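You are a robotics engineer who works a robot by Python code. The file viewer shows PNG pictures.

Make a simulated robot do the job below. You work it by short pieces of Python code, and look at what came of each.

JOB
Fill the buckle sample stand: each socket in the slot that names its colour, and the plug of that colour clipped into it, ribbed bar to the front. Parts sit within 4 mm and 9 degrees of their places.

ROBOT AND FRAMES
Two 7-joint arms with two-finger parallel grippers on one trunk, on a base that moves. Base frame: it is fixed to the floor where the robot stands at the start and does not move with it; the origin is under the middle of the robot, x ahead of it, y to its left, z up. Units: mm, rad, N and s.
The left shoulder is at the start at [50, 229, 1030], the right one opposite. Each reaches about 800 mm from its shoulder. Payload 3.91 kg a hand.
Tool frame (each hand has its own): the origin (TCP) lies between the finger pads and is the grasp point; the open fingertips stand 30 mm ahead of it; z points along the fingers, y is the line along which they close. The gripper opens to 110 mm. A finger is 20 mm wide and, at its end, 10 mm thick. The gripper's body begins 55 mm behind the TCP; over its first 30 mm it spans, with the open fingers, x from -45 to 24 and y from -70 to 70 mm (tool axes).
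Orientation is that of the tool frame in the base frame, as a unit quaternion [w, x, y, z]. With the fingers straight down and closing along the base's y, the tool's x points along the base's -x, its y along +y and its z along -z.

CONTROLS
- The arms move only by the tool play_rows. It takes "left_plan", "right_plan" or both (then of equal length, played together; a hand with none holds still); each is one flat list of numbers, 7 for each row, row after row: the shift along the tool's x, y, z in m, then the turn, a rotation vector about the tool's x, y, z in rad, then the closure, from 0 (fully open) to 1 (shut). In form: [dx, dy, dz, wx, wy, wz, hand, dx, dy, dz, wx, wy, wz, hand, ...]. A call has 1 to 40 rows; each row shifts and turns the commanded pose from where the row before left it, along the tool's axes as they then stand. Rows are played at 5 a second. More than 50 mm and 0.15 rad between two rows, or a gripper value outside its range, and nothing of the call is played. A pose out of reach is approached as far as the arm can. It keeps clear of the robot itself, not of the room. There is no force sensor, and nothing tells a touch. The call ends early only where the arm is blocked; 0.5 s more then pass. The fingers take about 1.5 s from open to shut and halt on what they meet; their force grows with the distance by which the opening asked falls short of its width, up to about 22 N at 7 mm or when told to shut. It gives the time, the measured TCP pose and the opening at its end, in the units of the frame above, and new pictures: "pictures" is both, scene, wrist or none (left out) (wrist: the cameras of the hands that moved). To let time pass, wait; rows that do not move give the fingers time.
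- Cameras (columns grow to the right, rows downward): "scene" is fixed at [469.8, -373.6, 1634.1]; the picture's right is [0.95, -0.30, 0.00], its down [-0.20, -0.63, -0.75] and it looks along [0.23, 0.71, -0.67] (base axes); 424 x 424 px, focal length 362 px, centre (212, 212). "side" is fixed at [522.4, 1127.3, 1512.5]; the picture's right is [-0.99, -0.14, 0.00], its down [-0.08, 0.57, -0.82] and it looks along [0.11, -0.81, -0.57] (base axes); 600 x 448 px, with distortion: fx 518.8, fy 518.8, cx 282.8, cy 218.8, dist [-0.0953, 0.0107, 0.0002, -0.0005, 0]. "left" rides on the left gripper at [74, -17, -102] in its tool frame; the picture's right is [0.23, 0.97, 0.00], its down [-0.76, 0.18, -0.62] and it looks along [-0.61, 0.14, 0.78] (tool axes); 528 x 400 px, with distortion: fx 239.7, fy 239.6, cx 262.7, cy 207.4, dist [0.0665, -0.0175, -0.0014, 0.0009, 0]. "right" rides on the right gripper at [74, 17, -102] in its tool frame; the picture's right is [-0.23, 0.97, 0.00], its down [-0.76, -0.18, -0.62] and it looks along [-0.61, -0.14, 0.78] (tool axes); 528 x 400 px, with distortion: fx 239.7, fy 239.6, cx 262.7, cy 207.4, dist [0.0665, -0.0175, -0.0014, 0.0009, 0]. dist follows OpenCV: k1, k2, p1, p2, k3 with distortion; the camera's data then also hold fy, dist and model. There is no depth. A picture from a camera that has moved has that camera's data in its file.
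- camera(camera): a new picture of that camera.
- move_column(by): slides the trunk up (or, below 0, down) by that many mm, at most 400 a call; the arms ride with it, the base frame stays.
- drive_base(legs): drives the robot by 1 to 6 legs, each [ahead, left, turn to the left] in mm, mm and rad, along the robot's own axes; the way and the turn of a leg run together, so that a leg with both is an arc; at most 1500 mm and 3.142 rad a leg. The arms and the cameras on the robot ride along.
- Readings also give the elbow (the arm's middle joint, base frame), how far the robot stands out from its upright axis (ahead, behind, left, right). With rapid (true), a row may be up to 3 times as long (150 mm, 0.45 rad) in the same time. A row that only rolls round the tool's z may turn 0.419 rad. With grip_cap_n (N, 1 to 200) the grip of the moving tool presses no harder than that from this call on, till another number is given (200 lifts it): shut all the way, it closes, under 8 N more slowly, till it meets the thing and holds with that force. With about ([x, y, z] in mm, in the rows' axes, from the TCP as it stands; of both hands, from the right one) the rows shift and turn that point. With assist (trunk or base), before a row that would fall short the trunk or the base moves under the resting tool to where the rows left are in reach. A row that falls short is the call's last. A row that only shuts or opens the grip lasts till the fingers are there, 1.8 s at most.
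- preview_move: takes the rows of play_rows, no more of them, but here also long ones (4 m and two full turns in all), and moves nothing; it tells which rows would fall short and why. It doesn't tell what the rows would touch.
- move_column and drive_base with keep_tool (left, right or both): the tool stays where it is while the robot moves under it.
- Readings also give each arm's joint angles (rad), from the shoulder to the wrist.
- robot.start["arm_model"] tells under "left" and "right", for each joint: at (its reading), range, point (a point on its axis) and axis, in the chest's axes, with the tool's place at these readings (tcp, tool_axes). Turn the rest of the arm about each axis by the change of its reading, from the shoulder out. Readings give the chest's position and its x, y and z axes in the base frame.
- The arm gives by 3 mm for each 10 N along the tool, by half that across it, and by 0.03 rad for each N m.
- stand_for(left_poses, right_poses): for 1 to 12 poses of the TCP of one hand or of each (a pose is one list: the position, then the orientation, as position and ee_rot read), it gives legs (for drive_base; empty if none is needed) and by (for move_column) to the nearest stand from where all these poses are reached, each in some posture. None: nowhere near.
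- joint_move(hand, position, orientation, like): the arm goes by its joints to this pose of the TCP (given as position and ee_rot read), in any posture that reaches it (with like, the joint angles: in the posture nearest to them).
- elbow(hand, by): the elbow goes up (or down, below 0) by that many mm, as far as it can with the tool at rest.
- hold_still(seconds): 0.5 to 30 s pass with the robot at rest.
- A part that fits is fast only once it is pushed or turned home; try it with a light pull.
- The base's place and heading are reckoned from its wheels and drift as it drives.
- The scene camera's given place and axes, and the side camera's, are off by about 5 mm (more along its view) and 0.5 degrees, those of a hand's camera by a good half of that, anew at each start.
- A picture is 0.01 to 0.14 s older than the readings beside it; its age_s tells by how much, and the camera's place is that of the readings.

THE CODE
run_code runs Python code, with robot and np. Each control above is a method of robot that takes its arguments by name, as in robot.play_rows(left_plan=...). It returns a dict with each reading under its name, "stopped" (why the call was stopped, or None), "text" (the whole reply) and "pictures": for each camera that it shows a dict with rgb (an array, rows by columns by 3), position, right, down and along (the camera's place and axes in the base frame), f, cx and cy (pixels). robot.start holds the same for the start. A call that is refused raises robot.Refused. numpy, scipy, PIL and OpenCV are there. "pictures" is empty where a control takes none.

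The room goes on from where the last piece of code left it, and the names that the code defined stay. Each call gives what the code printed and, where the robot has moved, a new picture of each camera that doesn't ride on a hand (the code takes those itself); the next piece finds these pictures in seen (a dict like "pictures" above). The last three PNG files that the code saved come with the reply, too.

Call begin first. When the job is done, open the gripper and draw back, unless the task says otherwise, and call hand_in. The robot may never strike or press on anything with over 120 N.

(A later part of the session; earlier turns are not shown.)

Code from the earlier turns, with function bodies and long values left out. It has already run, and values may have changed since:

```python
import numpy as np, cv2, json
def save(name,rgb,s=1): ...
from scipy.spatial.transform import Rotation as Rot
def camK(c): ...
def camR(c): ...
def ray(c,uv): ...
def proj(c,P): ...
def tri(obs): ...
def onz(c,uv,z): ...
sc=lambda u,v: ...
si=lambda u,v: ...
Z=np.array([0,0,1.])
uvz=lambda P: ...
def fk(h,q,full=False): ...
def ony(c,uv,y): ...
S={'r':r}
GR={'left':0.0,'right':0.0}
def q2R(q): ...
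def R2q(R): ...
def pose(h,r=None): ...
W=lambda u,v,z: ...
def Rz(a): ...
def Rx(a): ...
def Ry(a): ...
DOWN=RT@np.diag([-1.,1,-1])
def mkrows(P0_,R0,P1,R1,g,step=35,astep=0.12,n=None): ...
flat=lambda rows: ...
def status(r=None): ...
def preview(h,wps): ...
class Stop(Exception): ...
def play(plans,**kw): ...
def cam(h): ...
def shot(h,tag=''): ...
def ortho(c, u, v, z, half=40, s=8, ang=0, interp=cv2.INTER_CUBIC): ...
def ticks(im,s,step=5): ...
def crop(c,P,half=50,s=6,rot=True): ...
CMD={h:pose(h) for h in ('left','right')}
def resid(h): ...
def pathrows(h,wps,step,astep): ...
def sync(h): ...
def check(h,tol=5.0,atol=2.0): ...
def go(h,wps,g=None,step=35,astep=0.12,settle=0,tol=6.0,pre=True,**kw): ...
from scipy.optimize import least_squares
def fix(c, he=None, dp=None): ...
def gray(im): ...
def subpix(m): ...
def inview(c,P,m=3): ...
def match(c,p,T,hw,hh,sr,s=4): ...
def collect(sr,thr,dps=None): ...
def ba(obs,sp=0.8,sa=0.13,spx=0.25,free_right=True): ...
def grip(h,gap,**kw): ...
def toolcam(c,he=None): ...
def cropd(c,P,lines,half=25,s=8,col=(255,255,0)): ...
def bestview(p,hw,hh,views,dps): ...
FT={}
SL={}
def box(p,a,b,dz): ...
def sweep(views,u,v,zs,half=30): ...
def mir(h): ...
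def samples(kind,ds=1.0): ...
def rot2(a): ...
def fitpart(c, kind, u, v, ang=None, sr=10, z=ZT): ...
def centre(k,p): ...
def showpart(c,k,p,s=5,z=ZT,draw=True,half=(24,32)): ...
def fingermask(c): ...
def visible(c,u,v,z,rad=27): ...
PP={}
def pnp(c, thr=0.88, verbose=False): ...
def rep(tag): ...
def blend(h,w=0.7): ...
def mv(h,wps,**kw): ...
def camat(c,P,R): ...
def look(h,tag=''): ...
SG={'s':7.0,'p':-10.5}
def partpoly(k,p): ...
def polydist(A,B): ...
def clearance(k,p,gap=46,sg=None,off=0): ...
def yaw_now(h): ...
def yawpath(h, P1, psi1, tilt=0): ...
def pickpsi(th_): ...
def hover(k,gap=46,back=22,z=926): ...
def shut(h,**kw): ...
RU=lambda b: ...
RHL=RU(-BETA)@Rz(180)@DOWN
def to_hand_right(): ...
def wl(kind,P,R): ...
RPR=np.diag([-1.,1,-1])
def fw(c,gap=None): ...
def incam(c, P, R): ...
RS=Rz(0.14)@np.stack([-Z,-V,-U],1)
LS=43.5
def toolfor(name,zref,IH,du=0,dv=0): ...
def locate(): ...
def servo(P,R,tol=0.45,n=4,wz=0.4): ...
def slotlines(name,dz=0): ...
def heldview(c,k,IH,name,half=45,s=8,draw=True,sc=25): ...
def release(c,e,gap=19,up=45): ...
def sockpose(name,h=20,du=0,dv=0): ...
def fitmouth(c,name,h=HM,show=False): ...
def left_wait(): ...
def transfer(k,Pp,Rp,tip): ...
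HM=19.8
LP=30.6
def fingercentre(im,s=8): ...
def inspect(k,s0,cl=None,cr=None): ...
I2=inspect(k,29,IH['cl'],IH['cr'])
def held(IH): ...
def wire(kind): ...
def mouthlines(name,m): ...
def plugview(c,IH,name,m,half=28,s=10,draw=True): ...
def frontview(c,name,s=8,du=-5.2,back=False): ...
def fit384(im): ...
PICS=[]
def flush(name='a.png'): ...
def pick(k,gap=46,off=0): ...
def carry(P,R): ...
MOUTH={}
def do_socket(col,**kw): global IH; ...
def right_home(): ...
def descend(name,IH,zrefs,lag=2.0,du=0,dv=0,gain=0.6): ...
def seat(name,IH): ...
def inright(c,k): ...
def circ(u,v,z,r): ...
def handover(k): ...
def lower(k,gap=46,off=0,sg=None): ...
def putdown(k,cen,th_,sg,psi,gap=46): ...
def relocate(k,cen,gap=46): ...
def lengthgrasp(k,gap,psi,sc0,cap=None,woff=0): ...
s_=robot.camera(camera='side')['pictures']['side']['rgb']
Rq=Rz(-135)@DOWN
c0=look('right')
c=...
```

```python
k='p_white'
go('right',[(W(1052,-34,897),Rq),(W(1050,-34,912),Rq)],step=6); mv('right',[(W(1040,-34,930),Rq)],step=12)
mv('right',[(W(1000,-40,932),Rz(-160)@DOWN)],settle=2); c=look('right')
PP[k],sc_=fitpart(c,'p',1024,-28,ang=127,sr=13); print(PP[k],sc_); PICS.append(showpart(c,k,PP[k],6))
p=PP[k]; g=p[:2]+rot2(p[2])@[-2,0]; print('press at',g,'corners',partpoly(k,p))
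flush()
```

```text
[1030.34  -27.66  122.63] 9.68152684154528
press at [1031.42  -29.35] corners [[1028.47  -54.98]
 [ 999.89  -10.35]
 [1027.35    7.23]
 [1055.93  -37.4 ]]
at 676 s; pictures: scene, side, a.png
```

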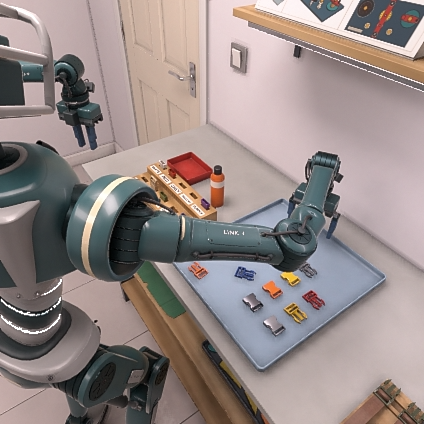

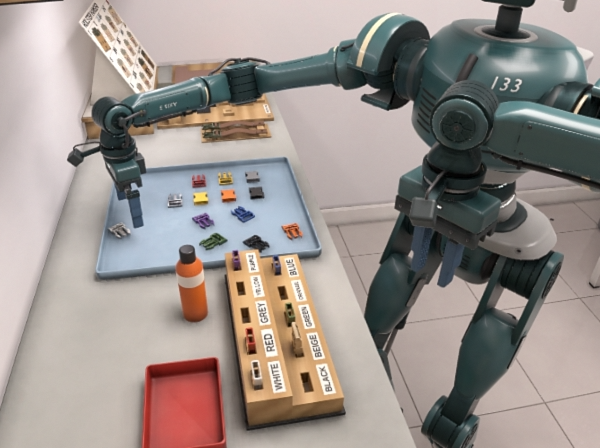

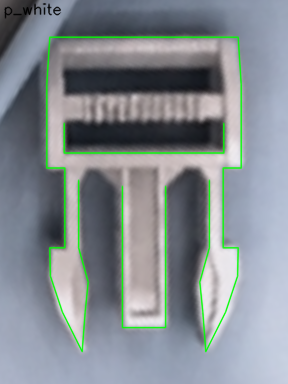

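```python
g=p[:2]+rot2(p[2])@[-5,0]; Rq=Rz(p[2]-270)@DOWN
grip('right',0.5)
mv('right',[(W(g[0],g[1],912),Rq)],settle=2); look('right'); mv('right',[(W(g[0],g[1],906),Rq)],settle=1); look('right')
for z in (903,901.5,900,898.5):
    go('right',[(W(g[0],g[1],z),Rq)],settle=1); e=resid('right')[0]; print(z,e)
    if e[2]>1.6 and z<902: break
go('right',[(W(g[0]-40,g[1],z),Rq)],step=5,settle=1); print(resid('right')[0])
go('right',[(W(g[0]-40,g[1],912),Rq)],step=6); mv('right',[(W(g[0]-60,g[1]-10,935),Rq)],g=0.2,settle=6)
c=look('right'); cen=centre(k,p)+[-38,0]; PP[k],sc_=fitpart(c,'p',*cen,ang=p[2],sr=13); print(PP[k],sc_); PICS.append(showpart(c,k,PP[k],6)); PICS.append(c['rgb'][:260][::-1,::-1]); flush()
```

```text
903 [-0.12  0.57  1.7 ]
901.5 [ 0.83 -1.01  2.2 ]
[1.23 0.28 0.7 ]
[1005.74  -30.45  120.96] 5.443155768506483
at 685 s; pictures: scene, side, a.png
```

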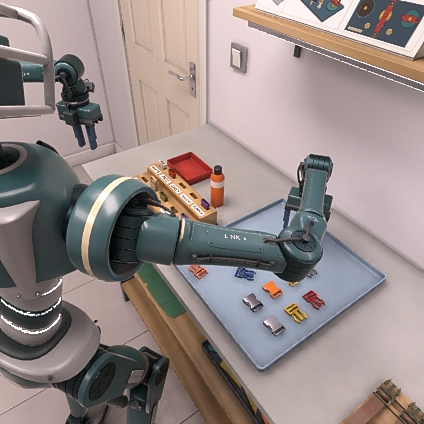

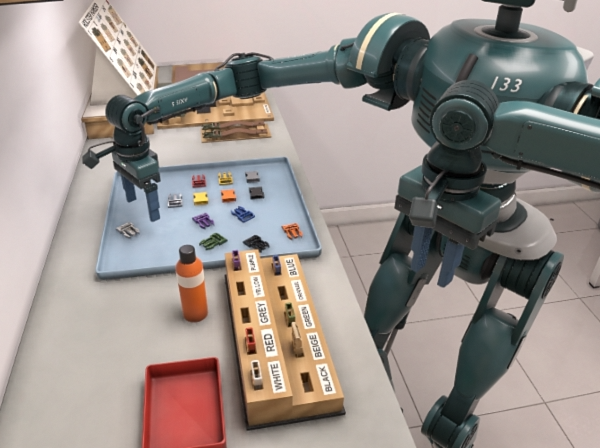

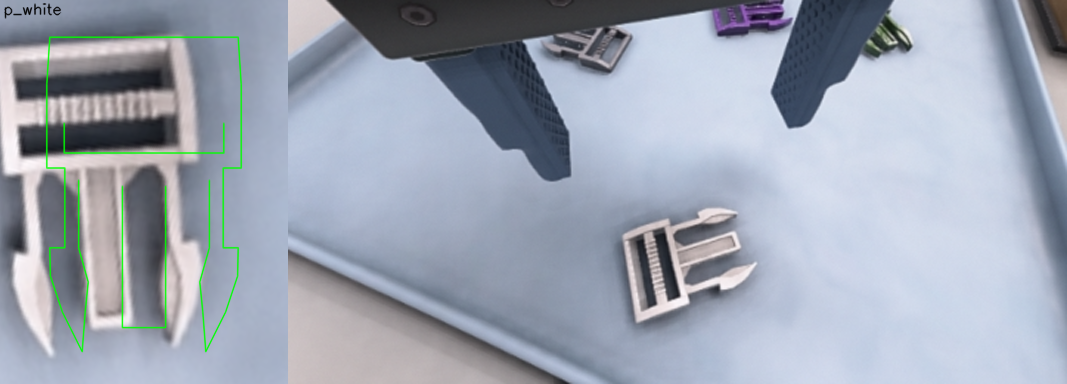

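```python
PP[k],sc_=fitpart(c,'p',1010,-22,ang=123,sr=8); p=PP[k]; print(p,sc_); PICS.append(showpart(c,k,p,6))
F=np.array([(-20.5,-31.5),(-0.5,-31.5),(-20.5,31.5),(-0.5,31.5)])@rot2(p[2]).T+p[:2]; print(F[:,0].max())
try:
    if F[:,0].max()<1051.5 and sc_>8: relocate(k,(910,-205),gap=42)
finally: flush()
```

```text
[1011.89  -26.48  124.79] 10.242008897079117
1049.4581987314493
p_white fit [1011.17  -27.52  125.26] was [1011.89  -26.48  124.79] 9.9 clear (81.0, 'p_grey')
  second look [-0.88  0.1 ] 9.1
gap 32.4 z 893.2
  dest clear (8.8, 'p_red') 25.36359795399889
  now p_white [ 909.39 -199.06  270.36] 9.6
at 704 s; pictures: scene, side, a.png
```

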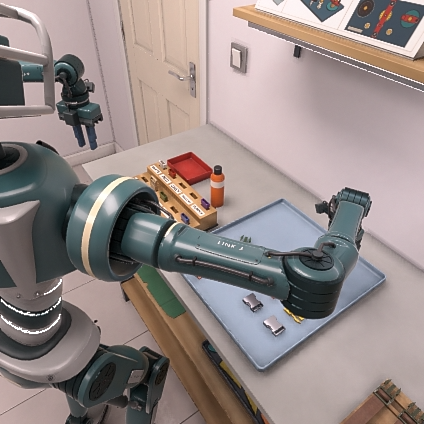

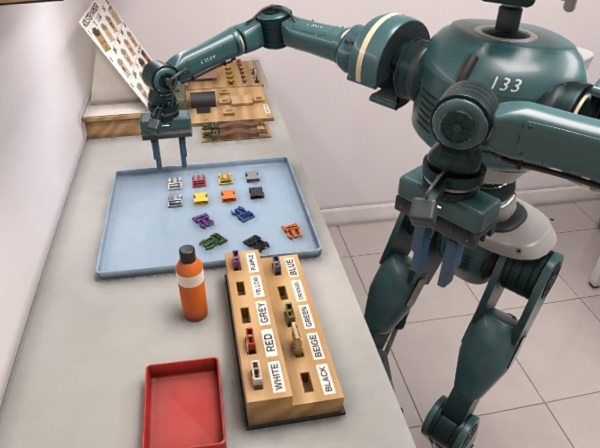

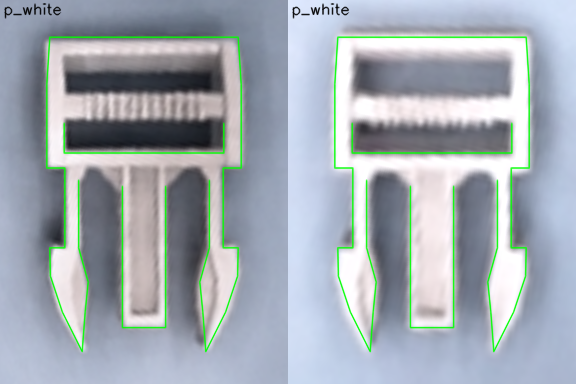

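```python
mv('right',[(W(860,-150,1050),Rz(-90)@DOWN),(W(830,20,1100),Rz(-90)@DOWN)],tol=8)
r=robot.drive_base(legs=[[0,0,-0.56]]); S['r']=r; print(r['robot x, y, heading'],r['stopped']); sync('left'); sync('right')
def pnp(c,thr=0.88,srs=(5,2),sp=1.2,sa=.15):
    dp=np.zeros(6)
    for it,sr in enumerate(srs):
        cc=fix(c,dp=dp); O=[]
        for k,f in FT.items():
            m=match(cc,f['p'],f['T'],f['hw'],f['hh'],sr)
            if m and m[0]>thr: O.append((W(*f['p']),m[1]))
        if len(O)<2: return None
        Pw=np.array([o[0] for o in O]); uv=np.array([o[1] for o in O])
        f=lambda d:np.r_[((proj(fix(c,dp=d),Pw)-uv)/0.1).ravel(),d/np.r_[[sp]*3,[sa]*3]]
        s=least_squares(f,dp,loss='soft_l1',f_scale=2); dp=s.x
    cc=fix(c,dp=dp); t=toolcam(c); Rt=camR(cc)@camR(t).T; P=cc['position']-Rt@t['position']
    cc['P']=P; cc['R']=Rt; cc['n']=len(O); cc['rms']=float(np.std(s.fun[:-6])*0.1); cc['dp']=dp
    return cc
RV=[]
for psi,u,v,z in [(135,720,300,1030),(90,750,300,1030),(90,750,380,1030),(45,750,320,1030),(0,760,320,1040),(90,750,250,1030)]:
    mv('left',yawpath('left',W(u,v,z),psi),settle=2,tol=8); c=shot('left'); cc=pnp(c,srs=(8,3,2),sp=6,sa=1)
    if cc is not None: RV.append(cc); print(psi,uvz(cc['position']),cc['dp'],cc['n'],round(cc['rms'],3))
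```

```text
[246.3, 201.6, 0.309] None
135 [ 786.6   257.91 1133.  ] [-0.48  1.42  0.18  0.14  0.19  0.34] 13 0.014
90 [ 763.52  222.17 1133.14] [-0.45  0.83  0.35  0.24  0.14  0.3 ] 7 0.019
90 [ 762.8   305.58 1131.01] [-0.73  0.69 -0.99  0.1   0.04  0.4 ] 7 0.019
45 [ 707.77  258.02 1134.24] [-0.78  1.45 -0.28 -0.07 -0.09  0.28] 10 0.025
0 [ 683.03  306.31 1143.15] [-1.76  1.7  -0.97 -0.06 -0.04  0.16] 16 0.022
90 [ 767.06  174.77 1132.29] [-0.1   1.79 -0.22  0.15 -0.05  0.39] 7 0.02
at 720 s; pictures: scene, side
```

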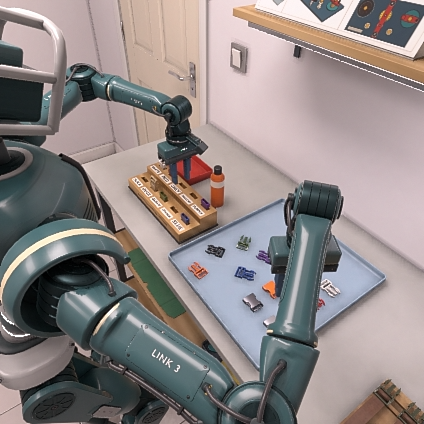

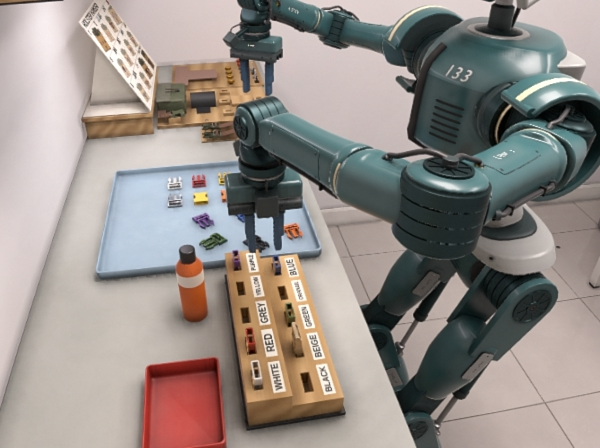

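```python
def shiftstand(du,dv,da,c0=np.array([750,270.])):
    global RS
    M=rot2(da)
    for f in FT.values(): f['p']=np.r_[M@(f['p'][:2]-c0)+c0+[du,dv],f['p'][2]]
    for k in SL: SL[k]=np.r_[M@(SL[k][:2]-c0)+c0+[du,dv],SL[k][2]]
    RS=Rz(da)@RS
shiftstand(0.7,-1.3,-0.17)
for k in PP: PP[k]=PP[k]-[1.5,4.5,0]
def pick(k,gap=46,off=0):
    old=PP[k].copy(); cc=hover(k,gap); PICS.append(showpart(cc,k,PP[k],6))
    if np.linalg.norm(centre(k,old)-centre(k,PP[k]))>6.8: raise Stop('fit jumped')
    if clearance(k,PP[k],gap,off=off)[0]<2.5: raise Stop('no room')
    lower(k,gap,off); z=pose('right')[0][2]; g=shut('right'); print('gap',g,'z',z)
    if not 31<g<34.5: raise Stop('right grip odd')
    go('right',[(CMD['right'][0]+[0,0,8],CMD['right'][1])]); mv('right',[(CMD['right'][0]+[0,0,60],CMD['right'][1])],step=25)
    if not 31<S['r']['right_finger_gap']<34.5: raise Stop('lost')
def handover(k):
    to_hand_right()
    cr=look('right'); q,im=inright(cr,k); PICS.append(im)
    s0=q[0]+0.8; print('in right',q)
    if k[0]=='s': s0=np.clip(s0,-8,-6)
    if abs(s0+SG[k[0]])>4.5: raise Stop('odd right hold')
    inR=np.array([-s0,0,25.2 if k[0]=='s' else 26.2]); top=0 if k[0]=='s' else -22
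    Pp=cr['P']+cr['R']@inR; Rp=cr['R']@RPR; Pp=Pp+Rp@[2,0,0]
    mv('left',[(Pp+Rp@[-30+top-60,0,0],RHL),(Pp+Rp@[-30+top-10,0,0],RHL)],g=1-30/110,settle=1,tol=8); cl=look('left')
    tip=11 if k[0]=='s' else -1.0
    transfer(k,Pp,Rp,tip)
    IH=inspect(k,30-tip-2); PICS.append(IH['img']); IH['over']=IH['se']-IH['s']
    IH['s']=IH['s']+3.8-0.6*np.clip(IH['se']-28.3,-2.5,2.5)
    if k[0]=='p': IH['n']=-0.35; IH['t']=0.7
    if abs(IH['w'])>3.5 or abs(IH['a'])>4: raise Stop('odd hold')
    del PP[k]; return IH
mv('right',[(W(760,-120,1040),Rz(-90)@DOWN)],tol=8); left_wait(); right_home()
try:
    do_socket('black'); flush('a.png'); do_socket('grey')
finally: flush('b.png')
```

```text
s_black fit [ 716.53 -108.16  270.  ] was [ 716.88 -106.82  269.89] 7.4 clear (16.4, 's_orange')
  second look [-0.52  0.2 ] 6.0
gap 32.7 z 894.7
in right [ -9.89  -0.01 359.19]
left gap 10.0
left gap after 10.0
s_black in hand: s 15.9 w -2.02 ang -0.71 score 6.7 | finger c -0.45 hw 9.90 end 29.2
  servo 1 err [-0.29 -0.01  0.56] 0.29 n 6 rms 0.026
  servo 1 err [ 0.09 -0.59 -0.5 ] 0.19 n 6 rms 0.033
   42:(0.1 -0.6 1.2) 36:(0.6 0.3 0.7) 30:(-0.0 0.7 0.5) 24:(0.8 -0.6 1.7) 21:(-0.2 0.1 0.9) 20:(-0.3 0.5 1.7) 18:(-0.3 0.2 3.2) n 6
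BLACK mouth height at contact 21.2
mouth [-0.57 -0.61  0.02] 1.24
s_grey fit [ 715.55 -186.76  269.74] was [ 716.81 -187.46  271.79] 5.8 clear (19.1, 'p_yellow')
  second look [0.93 0.54] 5.7
gap 32.5 z 895.4
in right [ -7.8    0.11 360.  ]
left gap 10.4
left gap after 10.2
s_grey in hand: s 14.1 w -1.42 ang 0.18 score 5.6 | finger c -0.35 hw 10.10 end 29.6
  servo 1 err [0.57 0.57 1.45] 0.26 n 9 rms 0.035
  servo 3 err [-0.1  -0.36  0.3 ] 0.4 n 9 rms 0.029
   42:(-1.1 0.9 -0.7) 36:(-0.2 0.0 0.1) 30:(-0.2 -0.8 0.5) 24:(-0.1 -0.8 0.0) 21:(-0.1 -0.7 1.8) 20:(0.0 -0.7 3.2) n 8
GREY mouth height at contact 22.7
Traceback (most recent call last):
  File "code55", line 36, in <module>
    do_socket('black'); flush('a.png'); do_socket('grey')
                                        ~~~~~~~~~^^^^^^^^
  File "code37", line 41, in do_socket
    k='s_'+col; pick(k,**kw); IH=handover(k); seat(col.upper(),IH); left_wait(); right_home()
                                              ~~~~^^^^^^^^^^^^^^^^
  File "code38", line 17, in seat
    if not 17<h<22.5: PICS.append(heldview(c,'s',IH,name)); raise Stop('not seated')
                                                            ^^^^^^^^^^^^^^^^^^^^^^^^
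Stop: not seated
at 795 s; pictures: scene, side, a.png, b.png
```

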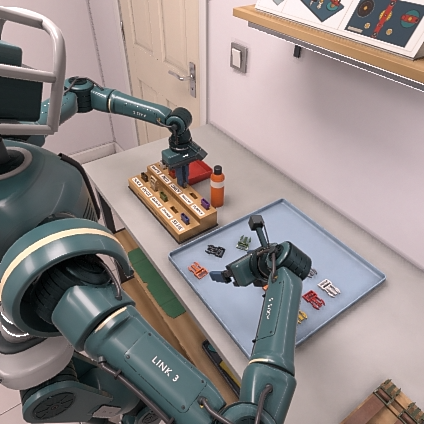

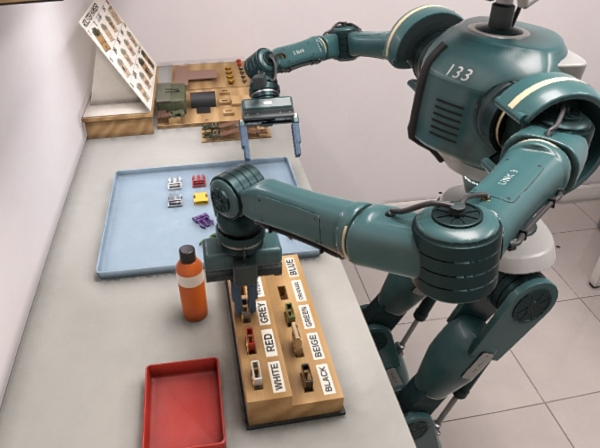

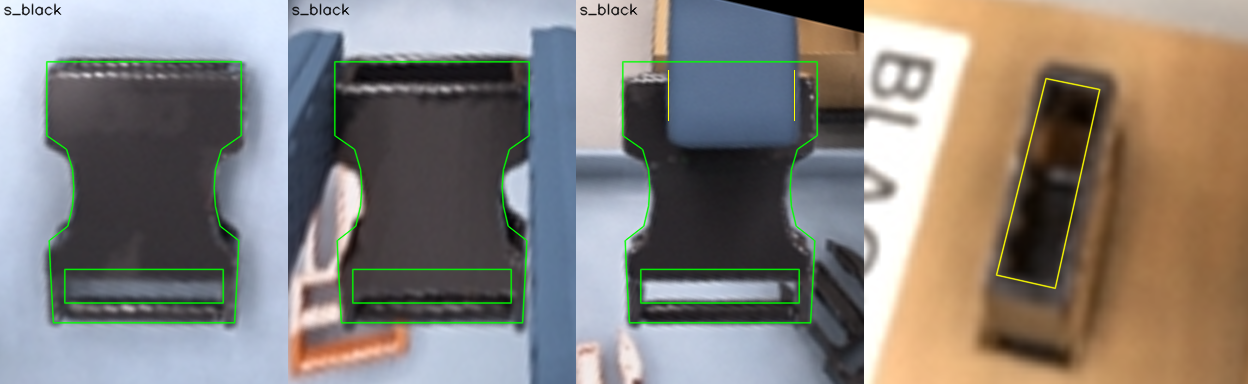

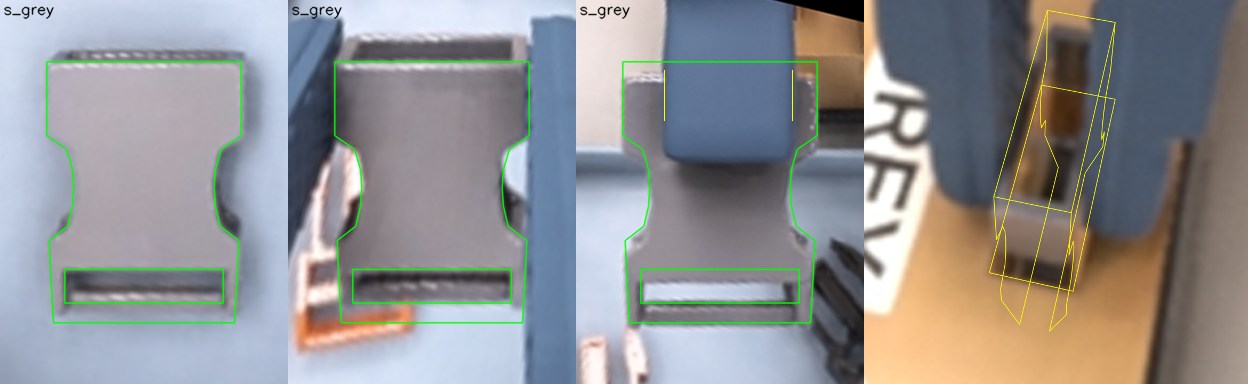

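```python
name='GREY'; c=locate(); release(c,np.array([0,0,3.2]),up=45); grip('left',45); c=locate(); m,sc_,mi=fitmouth(c,name,HM); print('mouth',m,round(sc_,2)); MOUTH[name]=m
Pp,Rp=sockpose(name,HM); PICS.append(cropd(c,Pp+Rp@[5,0,0],mouthlines(name,m),32,6)[::-1,::-1]); flush('a.png')
def seat(name,IH):
    ztop=SL[name][2]
    P,R=toolfor(name,ztop+LS+18,IH); carry(P,R); servo(P,R,tol=0.9,n=2)
    P,R=toolfor(name,ztop+LS+3.5,IH); go('left',[(P,R)],step=8,settle=1); c=servo(P,R,tol=0.6,wz=0.7)
    c,e=descend(name,IH,ztop+LS-np.array([2,7,13,19,22.5,24,25.5,27,28.5]),lag=2.4)
    t,Rh=held(IH); h=(c['P']+c['R']@t)[2]-ztop; print(name,'mouth height at contact %.1f'%h)
    if not 17<h<23.2: PICS.append(heldview(c,'s',IH,name)); raise Stop('not seated')
    release(c,e,up=45); grip('left',45); c=locate(); m,sc_,mi=fitmouth(c,name,HM); print('mouth',m,round(sc_,2))
    Pp,Rp=sockpose(name,HM); PICS.append(cropd(c,Pp+Rp@[5,0,0],mouthlines(name,m),32,6)[::-1,::-1]); MOUTH[name]=m
left_wait(); right_home()
try:
    do_socket('orange'); flush('b.png'); do_socket('yellow')
finally: flush('c.png')
```

```text
mouth [-0.23 -0.28 -0.  ] 1.43
s_orange fit [ 782.03 -107.48  270.27] was [ 782.73 -109.13  270.74] 7.3 clear (15.5, 's_yellow')
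  second look [2.21 0.92] 7.0
gap 32.8 z 895.1
in right [-8.47  0.02  0.01]
left gap 10.7
left gap after 10.6
s_orange in hand: s 15.0 w -0.62 ang 0.00 score 7.4 | finger c 0.40 hw 9.90 end 29.8
  servo 1 err [ 0.26 -0.79  1.2 ] 0.14 n 8 rms 0.060
  servo 2 err [-0.42 -0.78  0.23] 0.27 n 7 rms 0.052
   42:(-0.9 -0.4 0.6) 36:(-0.4 -0.6 1.0) 30:(0.2 0.6 0.8) 24:(-0.0 -0.6 -0.1) 21:(-0.2 0.1 0.6) 20:(-0.1 0.5 0.7) 18:(-0.1 0.5 2.1) 16:(-0.1 0.5 3.6) n 5
ORANGE mouth height at contact 20.1
mouth [-0.5   0.77  0.34] 1.61
s_yellow fit [ 846.17 -108.88  270.12] was [ 847.3  -107.65  270.66] 7.8 clear (11.3, 'p_grey')
  second look [-0.12  1.37] 7.5
gap 32.7 z 895.2
in right [-8.47 -0.27  0.16]
left gap 10.2
left gap after 10.2
s_yellow in hand: s 14.0 w -0.05 ang 0.07 score 6.8 | finger c 0.35 hw 9.90 end 28.8
  servo 1 err [0.33 0.45 1.29] 0.17 n 7 rms 0.027
  servo 1 err [0.13 0.48 0.83] 0.25 n 6 rms 0.022
   42:(0.3 0.7 -0.4) 36:(-0.4 0.6 -0.5) 30:(0.1 -0.5 0.1) 24:(0.4 -0.5 -0.2) 21:(-0.1 -0.1 -0.2) 20:(0.1 0.2 1.3) 18:(-0.1 0.2 2.8) n 8
YELLOW mouth height at contact 20.8
mouth [-0.01  0.11 -0.39] 1.62
at 884 s; pictures: scene, side, a.png, b.png, c.png
```

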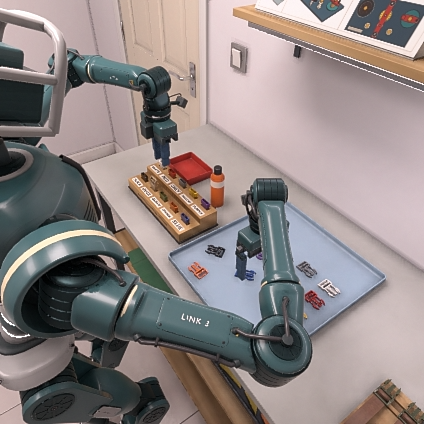

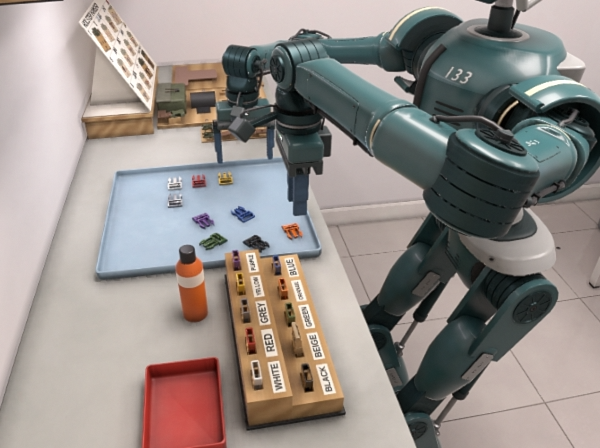

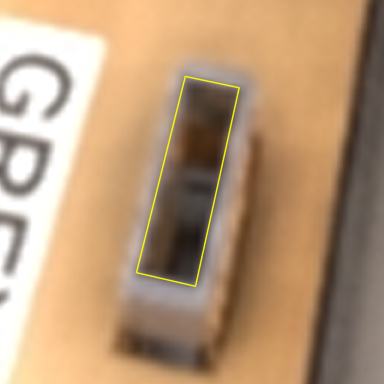

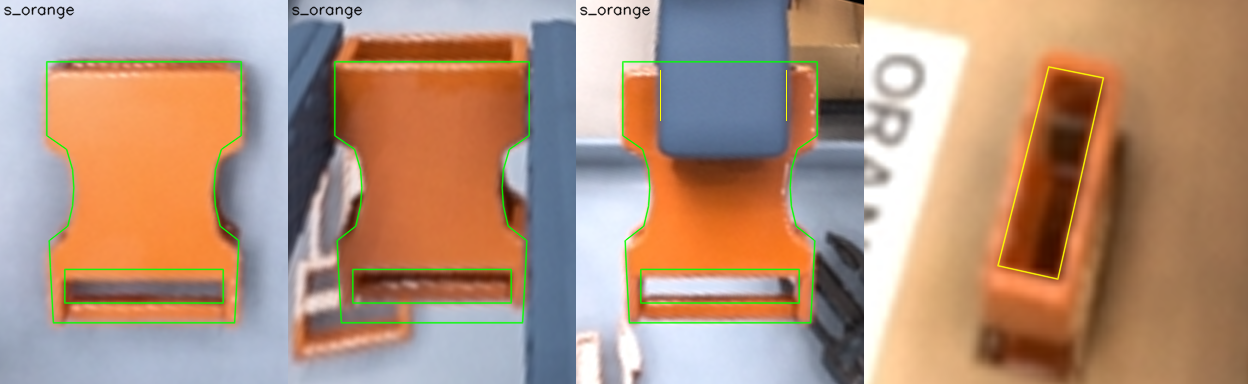

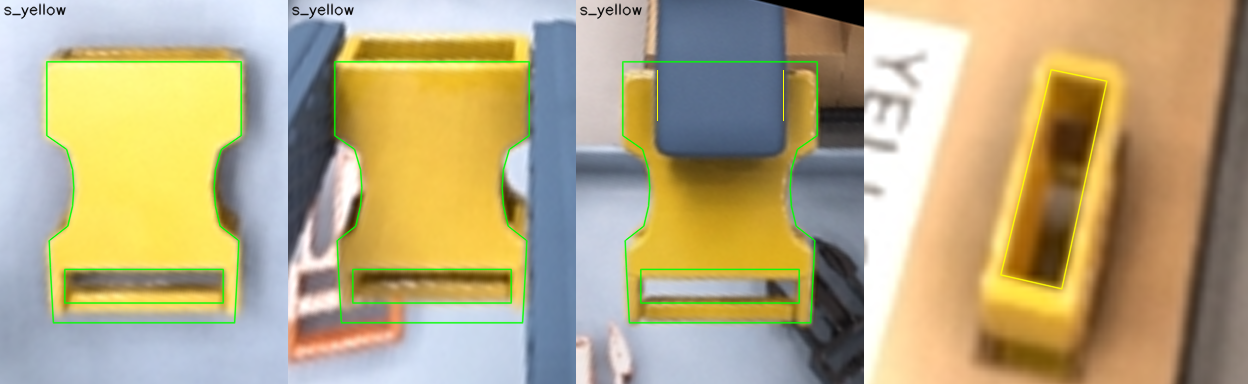

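```python
MV_=[]
for psi,u,v,z in [(90,760,240,1010),(90,760,360,1010),(90,760,480,1010),(0,770,430,1015),(0,770,320,1015),(0,770,215,1015)]:
    mv('left',yawpath('left',W(u,v,z),psi),g=0.0 if psi==0 else 0.95,settle=4,tol=8); MV_.append(locate())
ims=[]
for name in SL:
    if name=='BEIGE': continue
    p=SL[name]; cs=[c for c in MV_ if visible(c,p[0],p[1],p[2]+HM,15)]
    hs=np.arange(18,22.1,0.5); X=np.array([[fitmouth(c,name,h)[0][:2] for c in cs] for h in hs]); sp=X.std(1).sum(1); i=sp.argmin()
    print(name,len(cs),'height',hs[i],'spread %.2f'%sp[i],'centre',np.median(X[i],0),'earlier',MOUTH[name][:2])
left_wait()
def prongview(cl,IH):
    cv_=incam(cl,cl['P'],cl['R']@np.array([[0,0,1],[0,-1,0],[1,0,0.]])); s=10
    im=ortho(cv_,IH['s']+3,0,15.7+IH['w'],(10,27),s,ang=180); b=cv2.GaussianBlur(im.astype(np.float32),(0,0),2)
    n=10-(np.arange(im.shape[1])+.5)/s; out=[]
    for (a,e),rng in(((-11,-3),((3,6),(-6,-3.2))),((15.5,19.5),((0.5,4.5),(-6.2,-2.5)))):
        pr=b[int((27+a-3)*s):int((27+e-3)*s)].mean(0); d=np.linalg.norm(np.gradient(pr,axis=0),axis=1)
        for lo,hi in rng: m_=(n>lo)&(n<hi); out.append(n[m_][d[m_].argmax()])
    im=im.copy()
    for j,x in enumerate(out): xx=int((10-x)*s); y=int((24+(-7 if j<2 else 17.5))*s); cv2.line(im,(xx,y-12),(xx,y+12),(0,255,0),1)
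    return np.array(out),im
ref=dict(I2); o,im=prongview(I2['cl'],ref); print('beige',o); PICS.append(im)
try:
    k='p_blue'; pick(k); IH=handover(k); o,im=prongview(IH['cl'],IH); print(o,IH['over']); PICS.append(im)
finally: flush()
```

```text
WHITE 3 height 19.5 spread 0.11 centre [ 0.25 -0.05] earlier [-0.12  0.11]
BLACK 3 height 20.5 spread 1.25 centre [-0.18  0.55] earlier [-0.57 -0.61]
RED 1 height 18.0 spread 0.00 centre [0.92 0.93] earlier [-0.22  0.27]
GREY 2 height 19.0 spread 0.10 centre [ 0.25 -0.13] earlier [-0.23 -0.28]
GREEN 3 height 19.0 spread 0.27 centre [-0.24 -0.39] earlier [-0.4 -0.8]
YELLOW 2 height 19.5 spread 0.11 centre [0.32 0.22] earlier [-0.01  0.11]
ORANGE 2 height 19.0 spread 0.02 centre [-0.08  0.73] earlier [-0.5   0.77]
PURPLE 2 height 19.5 spread 0.03 centre [0.8  0.28] earlier [0.08 0.4 ]
BLUE 2 height 20.0 spread 0.10 centre [-0.21  0.53] earlier [-0.57  0.81]
beige [ 4.05 -5.05  2.15 -4.55]
p_blue fit [756.72 -45.13 302.4 ] was [757.25 -46.39 302.24] 6.7 clear (38.3, 'p_purple')
  second look [-0.63  0.69] 6.8
gap 32.1 z 894.4
in right [10.87 -0.12  0.18]
left gap 8.4
left gap after 8.3
p_blue in hand: s 28.6 w -0.09 ang -0.20 score 8.0 | finger c -0.00 hw 10.10 end 28.4
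[ 4.25 -5.95  2.25 -4.35] -0.14243589641932175
at 922 s; pictures: scene, side, a.png
```

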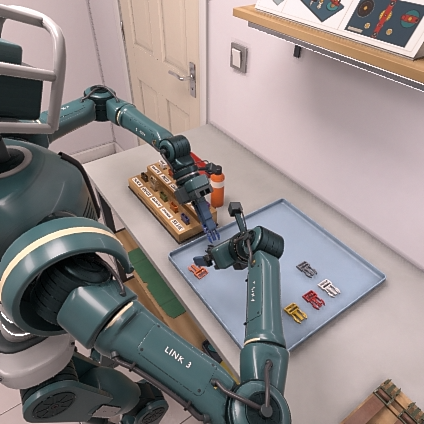

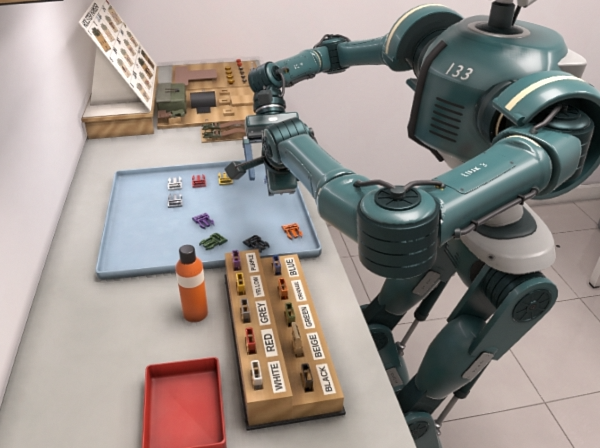

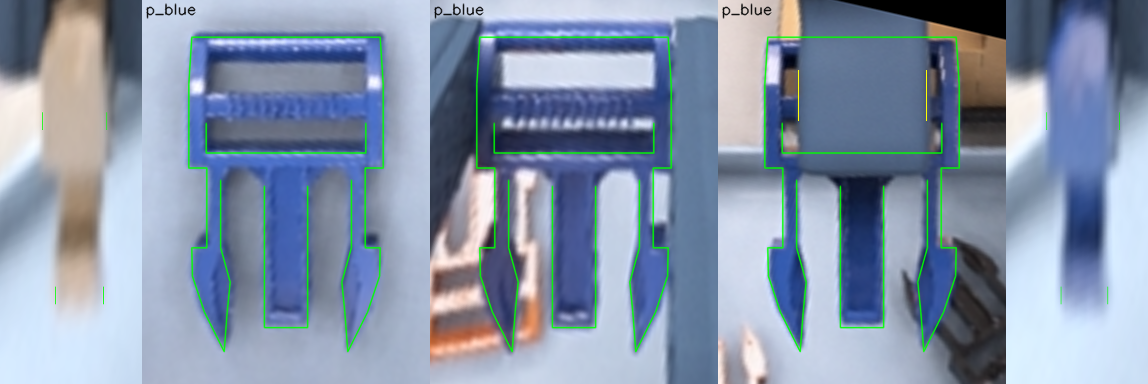

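```python
HM=19.6; CL={}
def lineup(name,IH,m=None):
    ztop=SL[name][2]
    P,R=toolfor(name,ztop+LP+53,IH,0,30); carry(P,R)
    c=locate(); CMD['left']=(c['P'],c['R']); m2,sc_,mi=fitmouth(c,name,HM); print('mouth',m2,round(sc_,2),'earlier',MOUTH[name]); 
    PICS.append(np.rot90(mi).copy())
    if m is None:
        if np.abs(m2[:2]-MOUTH[name][:2]).max()>1.3: raise Stop('mouth fit differs')
        m=m2
    P,R=toolfor(name,ztop+HM+LP+12,IH,m[0],m[1]); go('left',[(np.r_[P[:2],CMD['left'][0][2]],R),(P,R)],step=15,settle=1); c=servo(P,R,tol=0.8,n=2)
    return m
def enter(name,IH,m,offs=(0,0.5,-0.5,1.0,-1.0)):
    zr0=SL[name][2]+HM+LP
    for o in offs:
        P,R=toolfor(name,zr0+2.5,IH,m[0]+o,m[1]); go('left',[(P,R)],step=8,settle=1,tol=14); c=servo(P,R,tol=0.25,n=7,wz=0.25)
        c,e=descend(name,IH,zr0-np.array([1,3,5,7]),lag=2.2,du=m[0]+o,dv=m[1])
        if e[2]<=2.2: return o
        print('  blocked at offset',o); PICS.append(plugview(c,IH,name,m,draw=False))
    P,R=toolfor(name,zr0+4,IH,m[0],m[1]); go('left',[(P,R)],step=8,settle=1,tol=14)
    raise Stop('no entry')
def pushhome(name,IH,m):
    zr0=SL[name][2]+HM+LP
    c,e=descend(name,IH,zr0-np.array([11,16,21,25,28.5,31,33,34.5,36,37.5]),lag=4.2,du=m[0],dv=m[1])
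    t,Rh=held(IH); h=(c['P']+c['R']@t)[2]-SL[name][2]; print(name,'shoulder height %.1f'%h); CL[name]=c
    PICS.append(plugview(c,IH,name,m,draw=False))
    if h>24: raise Stop('stuck')
    release(c,e,gap=20,up=50)
def clip(name,IH,m=None):
    m=lineup(name,IH,m); o=enter(name,IH,m); pushhome(name,IH,m)
def prep(k):
    global IH
    pick(k); IH=handover(k); o,im=prongview(IH['cl'],IH); PICS.append(im); d=((o[2]-2.15)+(o[3]+4.55))/2
    print('prong edges',o,'d %.2f'%d,'over %.1f'%IH['over'])
    if abs(d)>1.0 or abs(o[2]-o[3]-6.65)>0.9: raise Stop('prong odd')
    IH['n']+=d*1.2
IH['n']+=0.15
try: clip('BLUE',IH); left_wait(); right_home()
finally: flush()
```

```text
mouth [-0.5   0.79 -0.33] 1.99 earlier [-0.57  0.81  0.63]
  servo 1 err [ 0.56 -0.98 -0.98] 0.3 n 3 rms 0.023
  servo 6 err [-0.41 -0.82  0.4 ] 0.45 n 4 rms 0.040
   49:(0.8 -0.0 0.9) 47:(-1.1 -0.3 0.2) 45:(-0.4 0.5 0.2) 43:(-0.3 0.4 0.7) n 3
   39:(-0.8 0.2 1.2) 34:(0.5 0.0 0.6) 29:(0.2 -0.1 0.7) 25:(0.1 -0.1 0.7) 22:(0.2 -0.2 1.3) 19:(-0.2 0.1 0.2) 17:(-0.1 -0.2 2.2) 16:(-0.2 0.0 3.7) 14:(0.1 -0.1 5.1) n 4
BLUE shoulder height 19.3
at 949 s; pictures: scene, side, a.png
```

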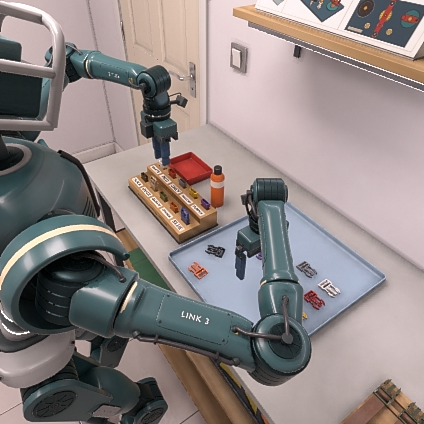

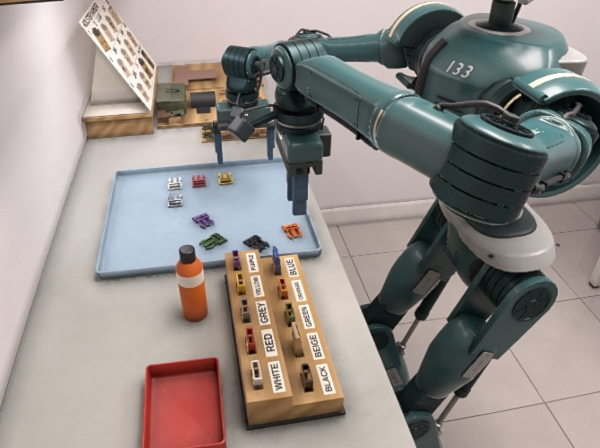

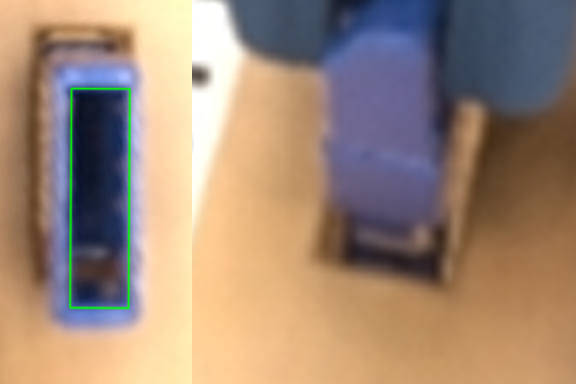

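```python
def do_plug(col):
    prep('p_'+col); clip(col.upper(),IH); left_wait(); right_home()
try: do_plug('purple')
finally: flush()
```

```text
p_purple fit [847.45 -41.74 114.74] was [848.71 -37.22 113.63] 5.6 clear (56.2, 'p_grey')
  second look [-0.61  0.26] 7.3
gap 32.4 z 894.5
in right [11.54  0.02  0.2 ]
left gap 8.2
left gap after 8.1
p_purple in hand: s 30.7 w -0.32 ang -0.49 score 8.1 | finger c -1.05 hw 10.10 end 30.1
prong edges [ 4.25 -5.95  2.35 -4.25] d 0.25 over -0.7
mouth [ 0.59  0.45 -0.08] 1.91 earlier [0.08 0.4  0.72]
  servo 1 err [-1.66  0.02  0.05] 0.4 n 3 rms 0.028
  servo 6 err [-1.07 -0.4   0.7 ] 0.48 n 3 rms 0.014
   49:(0.5 -0.1 -0.7) 47:(0.7 -0.0 -0.6) 45:(-0.3 0.1 0.0) 43:(0.3 -0.2 0.7) n 2
   39:(0.1 -0.0 1.1) 34:(0.7 -0.4 3.0) 29:(0.6 -0.1 0.0) 25:(0.4 -0.3 0.9) 22:(-0.1 0.7 0.7) 19:(0.2 0.2 -0.8) 17:(-0.1 -0.0 1.3) 16:(-0.2 -0.1 2.7) 14:(-0.2 -0.1 4.2) n 2
PURPLE shoulder height 18.4
at 1001 s; pictures: scene, side, a.png
```

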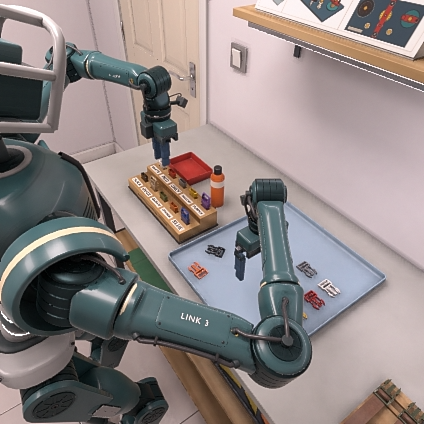

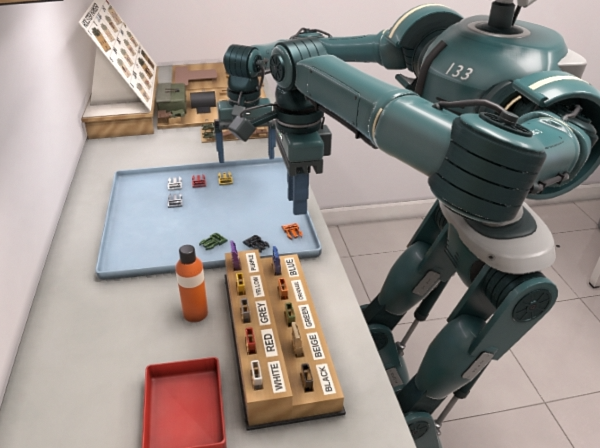

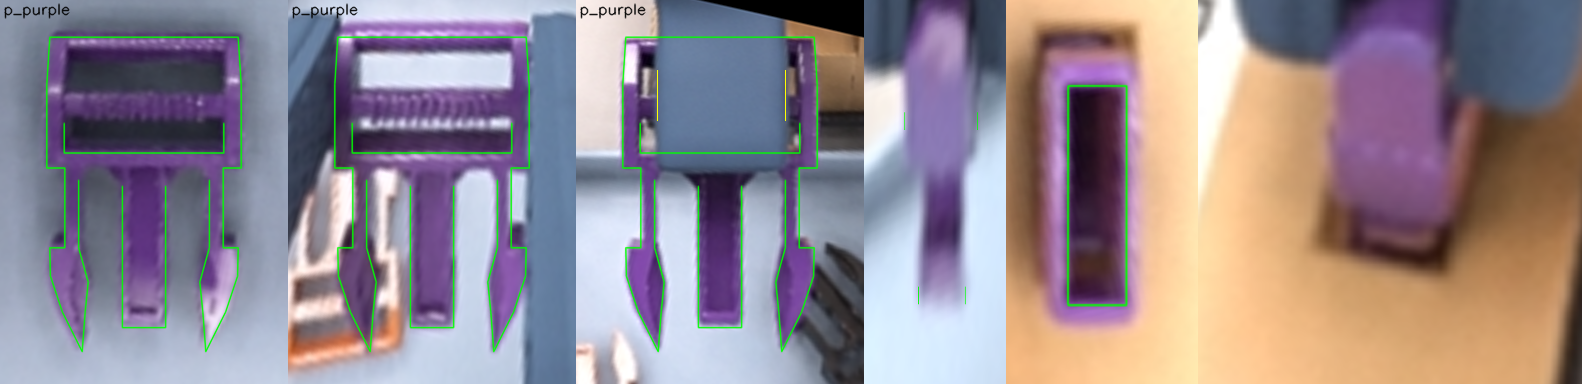

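```python
def servo(P,R,tol=0.45,n=4,wz=0.4):
    for i in range(n):
        c=locate(); e=uvz(c['P']-P); w=Rot.from_matrix(c['R']@R.T).as_rotvec(); ea=np.degrees(np.linalg.norm(w))
        g=1.0 if np.linalg.norm(e)>2.5 else 0.6
        CMD['left']=(P+g*(c['P']-P),Rot.from_rotvec(g*w).as_matrix()@R)
        # error at the held part's lower end
        et=uvz((c['P']+c['R']@[0,0,60])-(P+R@[0,0,60]))
        if max(abs(et[0]),abs(et[1])*0.5,abs(e[2])*wz)<tol and ea<0.6: break
        if i<n-1: go('left',[(P,R)],settle=1)
    print('  servo',i,'err',et,round(ea,2),'n',c['n']); return c
try:
    do_plug('green'); flush('a.png'); do_plug('yellow')
finally: flush('b.png')
```

```text
p_green fit [825.99  37.94  33.8 ] was [829.54  42.09  32.65] 6.1 clear (16.6, 'p_black')
  second look [ 0.46 -0.11] 5.4
gap 32.2 z 894.7
in right [8.39 0.16 0.37]
left gap 8.1
left gap after 8.1
p_green in hand: s 30.4 w -0.50 ang -0.18 score 8.1 | finger c -0.00 hw 10.10 end 28.2
prong edges [ 4.15 -5.35  1.85 -4.95] d -0.35 over -2.2
mouth [-0.59 -0.38  0.02] 2.17 earlier [-0.4  -0.8   0.86]
  servo 1 err [ 0.19 -0.79 -0.95] 0.32 n 8
  servo 4 err [0.07 0.35 0.14] 0.37 n 8
   49:(1.5 -0.1 -1.1) 47:(0.4 0.3 -0.1) 45:(0.3 0.4 -0.3) 43:(0.3 0.2 0.6) n 8
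   39:(-0.6 -0.7 1.0) 34:(-0.3 -0.5 0.9) 29:(0.1 -0.2 0.6) 25:(0.1 -0.2 1.7) 22:(0.7 0.1 2.4) 19:(-0.0 0.2 1.9) 17:(0.3 -0.0 2.0) 16:(0.3 -0.0 3.4) 14:(0.5 -0.2 4.9) n 7
GREEN shoulder height 19.1
p_yellow fit [ 782.83 -207.75  269.87] was [ 784.54 -206.79  270.3 ] 8.7 clear (17.2, 'p_red')
  second look [-0.1  -0.57] 8.0
gap 32.3 z 895.0
in right [11.43 -0.2   0.41]
left gap 8.6
left gap after 8.5
p_yellow in hand: s 25.6 w -0.42 ang 0.70 score 7.5 | finger c 0.35 hw 9.90 end 28.8
prong edges [ 3.95 -4.55  2.15 -3.75] d 0.40 over 3.2
mouth [-0.1   0.28 -0.05] 1.96 earlier [-0.01  0.11 -0.39]
  servo 1 err [-0.44 -0.34 -0.21] 0.28 n 7
  servo 0 err [0.25 0.19 0.48] 0.29 n 6
   49:(-0.7 0.9 0.6) 47:(0.7 -0.7 0.8) 45:(-0.3 -0.0 0.6) 43:(-0.3 -0.0 0.0) n 6
   39:(0.6 -0.6 1.1) 34:(0.1 -0.2 0.6) 29:(-0.7 0.1 0.5) 25:(-0.7 0.3 0.6) 22:(1.0 -0.0 0.7) 19:(0.9 -0.3 3.0) 17:(0.7 -0.2 4.8) n 6
YELLOW shoulder height 22.0
at 1090 s; pictures: scene, side, a.png, b.png
```

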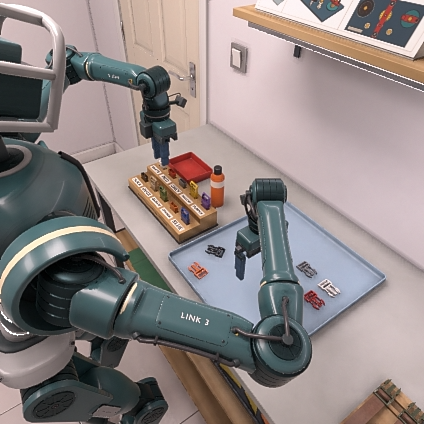

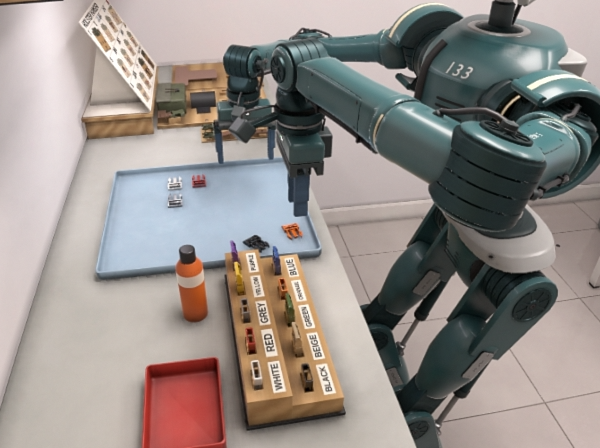

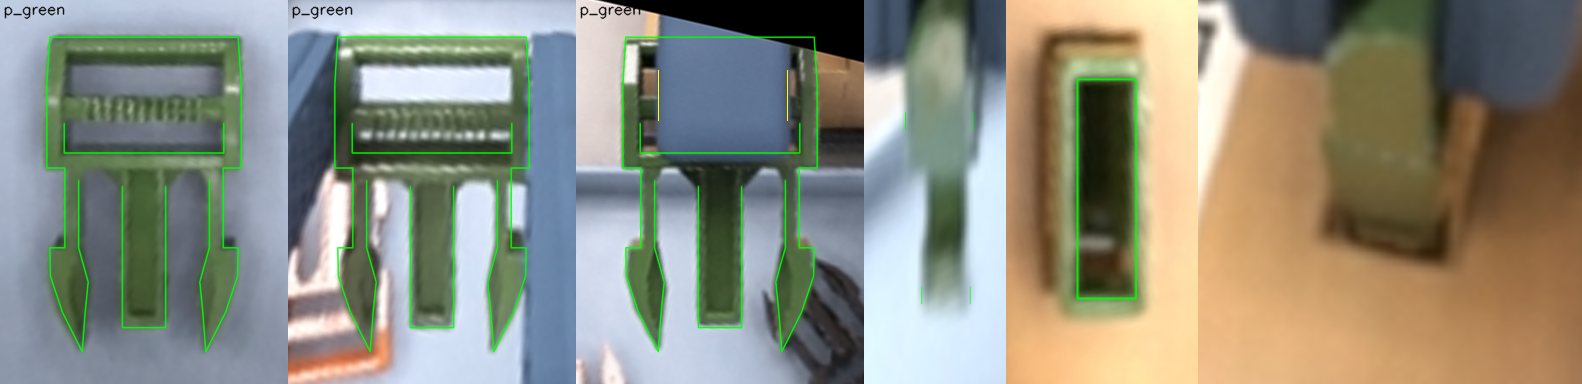

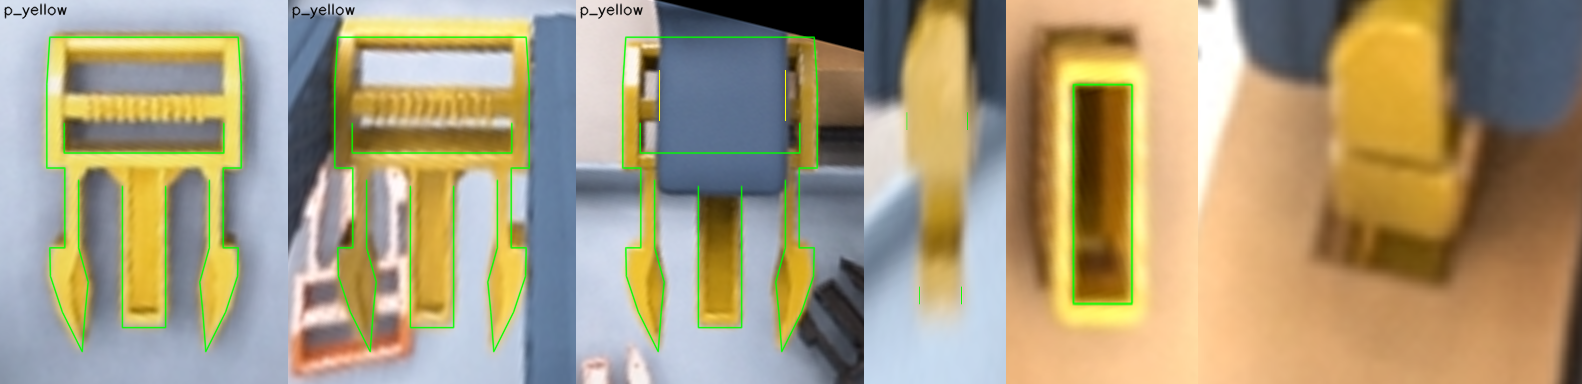

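```python
def toppush(name,start=47):
    p=SL[name]; m=MOUTH[name]; I0=dict(s=31.5+21.8,w=0,a=0,n=0,t=0)
    P,R=toolfor(name,p[2]+start-21.8+25,I0,m[0]+1.5,m[1])
    if np.linalg.norm((CMD['left'][0]-P)[:2])>10 or abs(yaw_now('left')-90)>10: mv('left',yawpath('left',np.r_[P[:2],1070],90),tol=8)
    mv('left',[(P,R)],tol=8); grip('left',0.5); servo(P,R,tol=0.8,n=2)
    c,e=descend(name,I0,p[2]+np.array([30,25,22.5,20.5,19,17.5,16,14.5,13]),lag=4.2,du=m[0]+1.5,dv=m[1])
    t,Rh=held(I0); print(name,'shoulder height by top %.1f'%((c['P']+c['R']@t)[2]-p[2]))
    P,R=CMD['left']; go('left',[(P+Z*12,R)],step=6,tol=14); mv('left',[(P+Z*30,R)],tol=14); grip('left',50); c=locate()
    PICS.append(cropd(c,W(p[0],p[1]-16,p[2]+16),[],24,8)[::-1,::-1])
try: toppush('YELLOW'); left_wait()
finally: flush()
```

```text
servo 1 err [0.52 0.16 0.62] 0.22 n 8
   30:(1.2 1.1 1.3) 25:(0.4 -0.1 1.8) 22:(1.1 -0.9 1.1) 20:(-1.1 -0.8 2.1) 19:(-0.2 0.1 3.2) 18:(-0.5 0.2 4.1) 16:(-0.2 -0.9 4.2) 14:(-0.1 -1.3 5.2) n 8
YELLOW shoulder height by top 19.7
at 1107 s; pictures: scene, side, a.png
```

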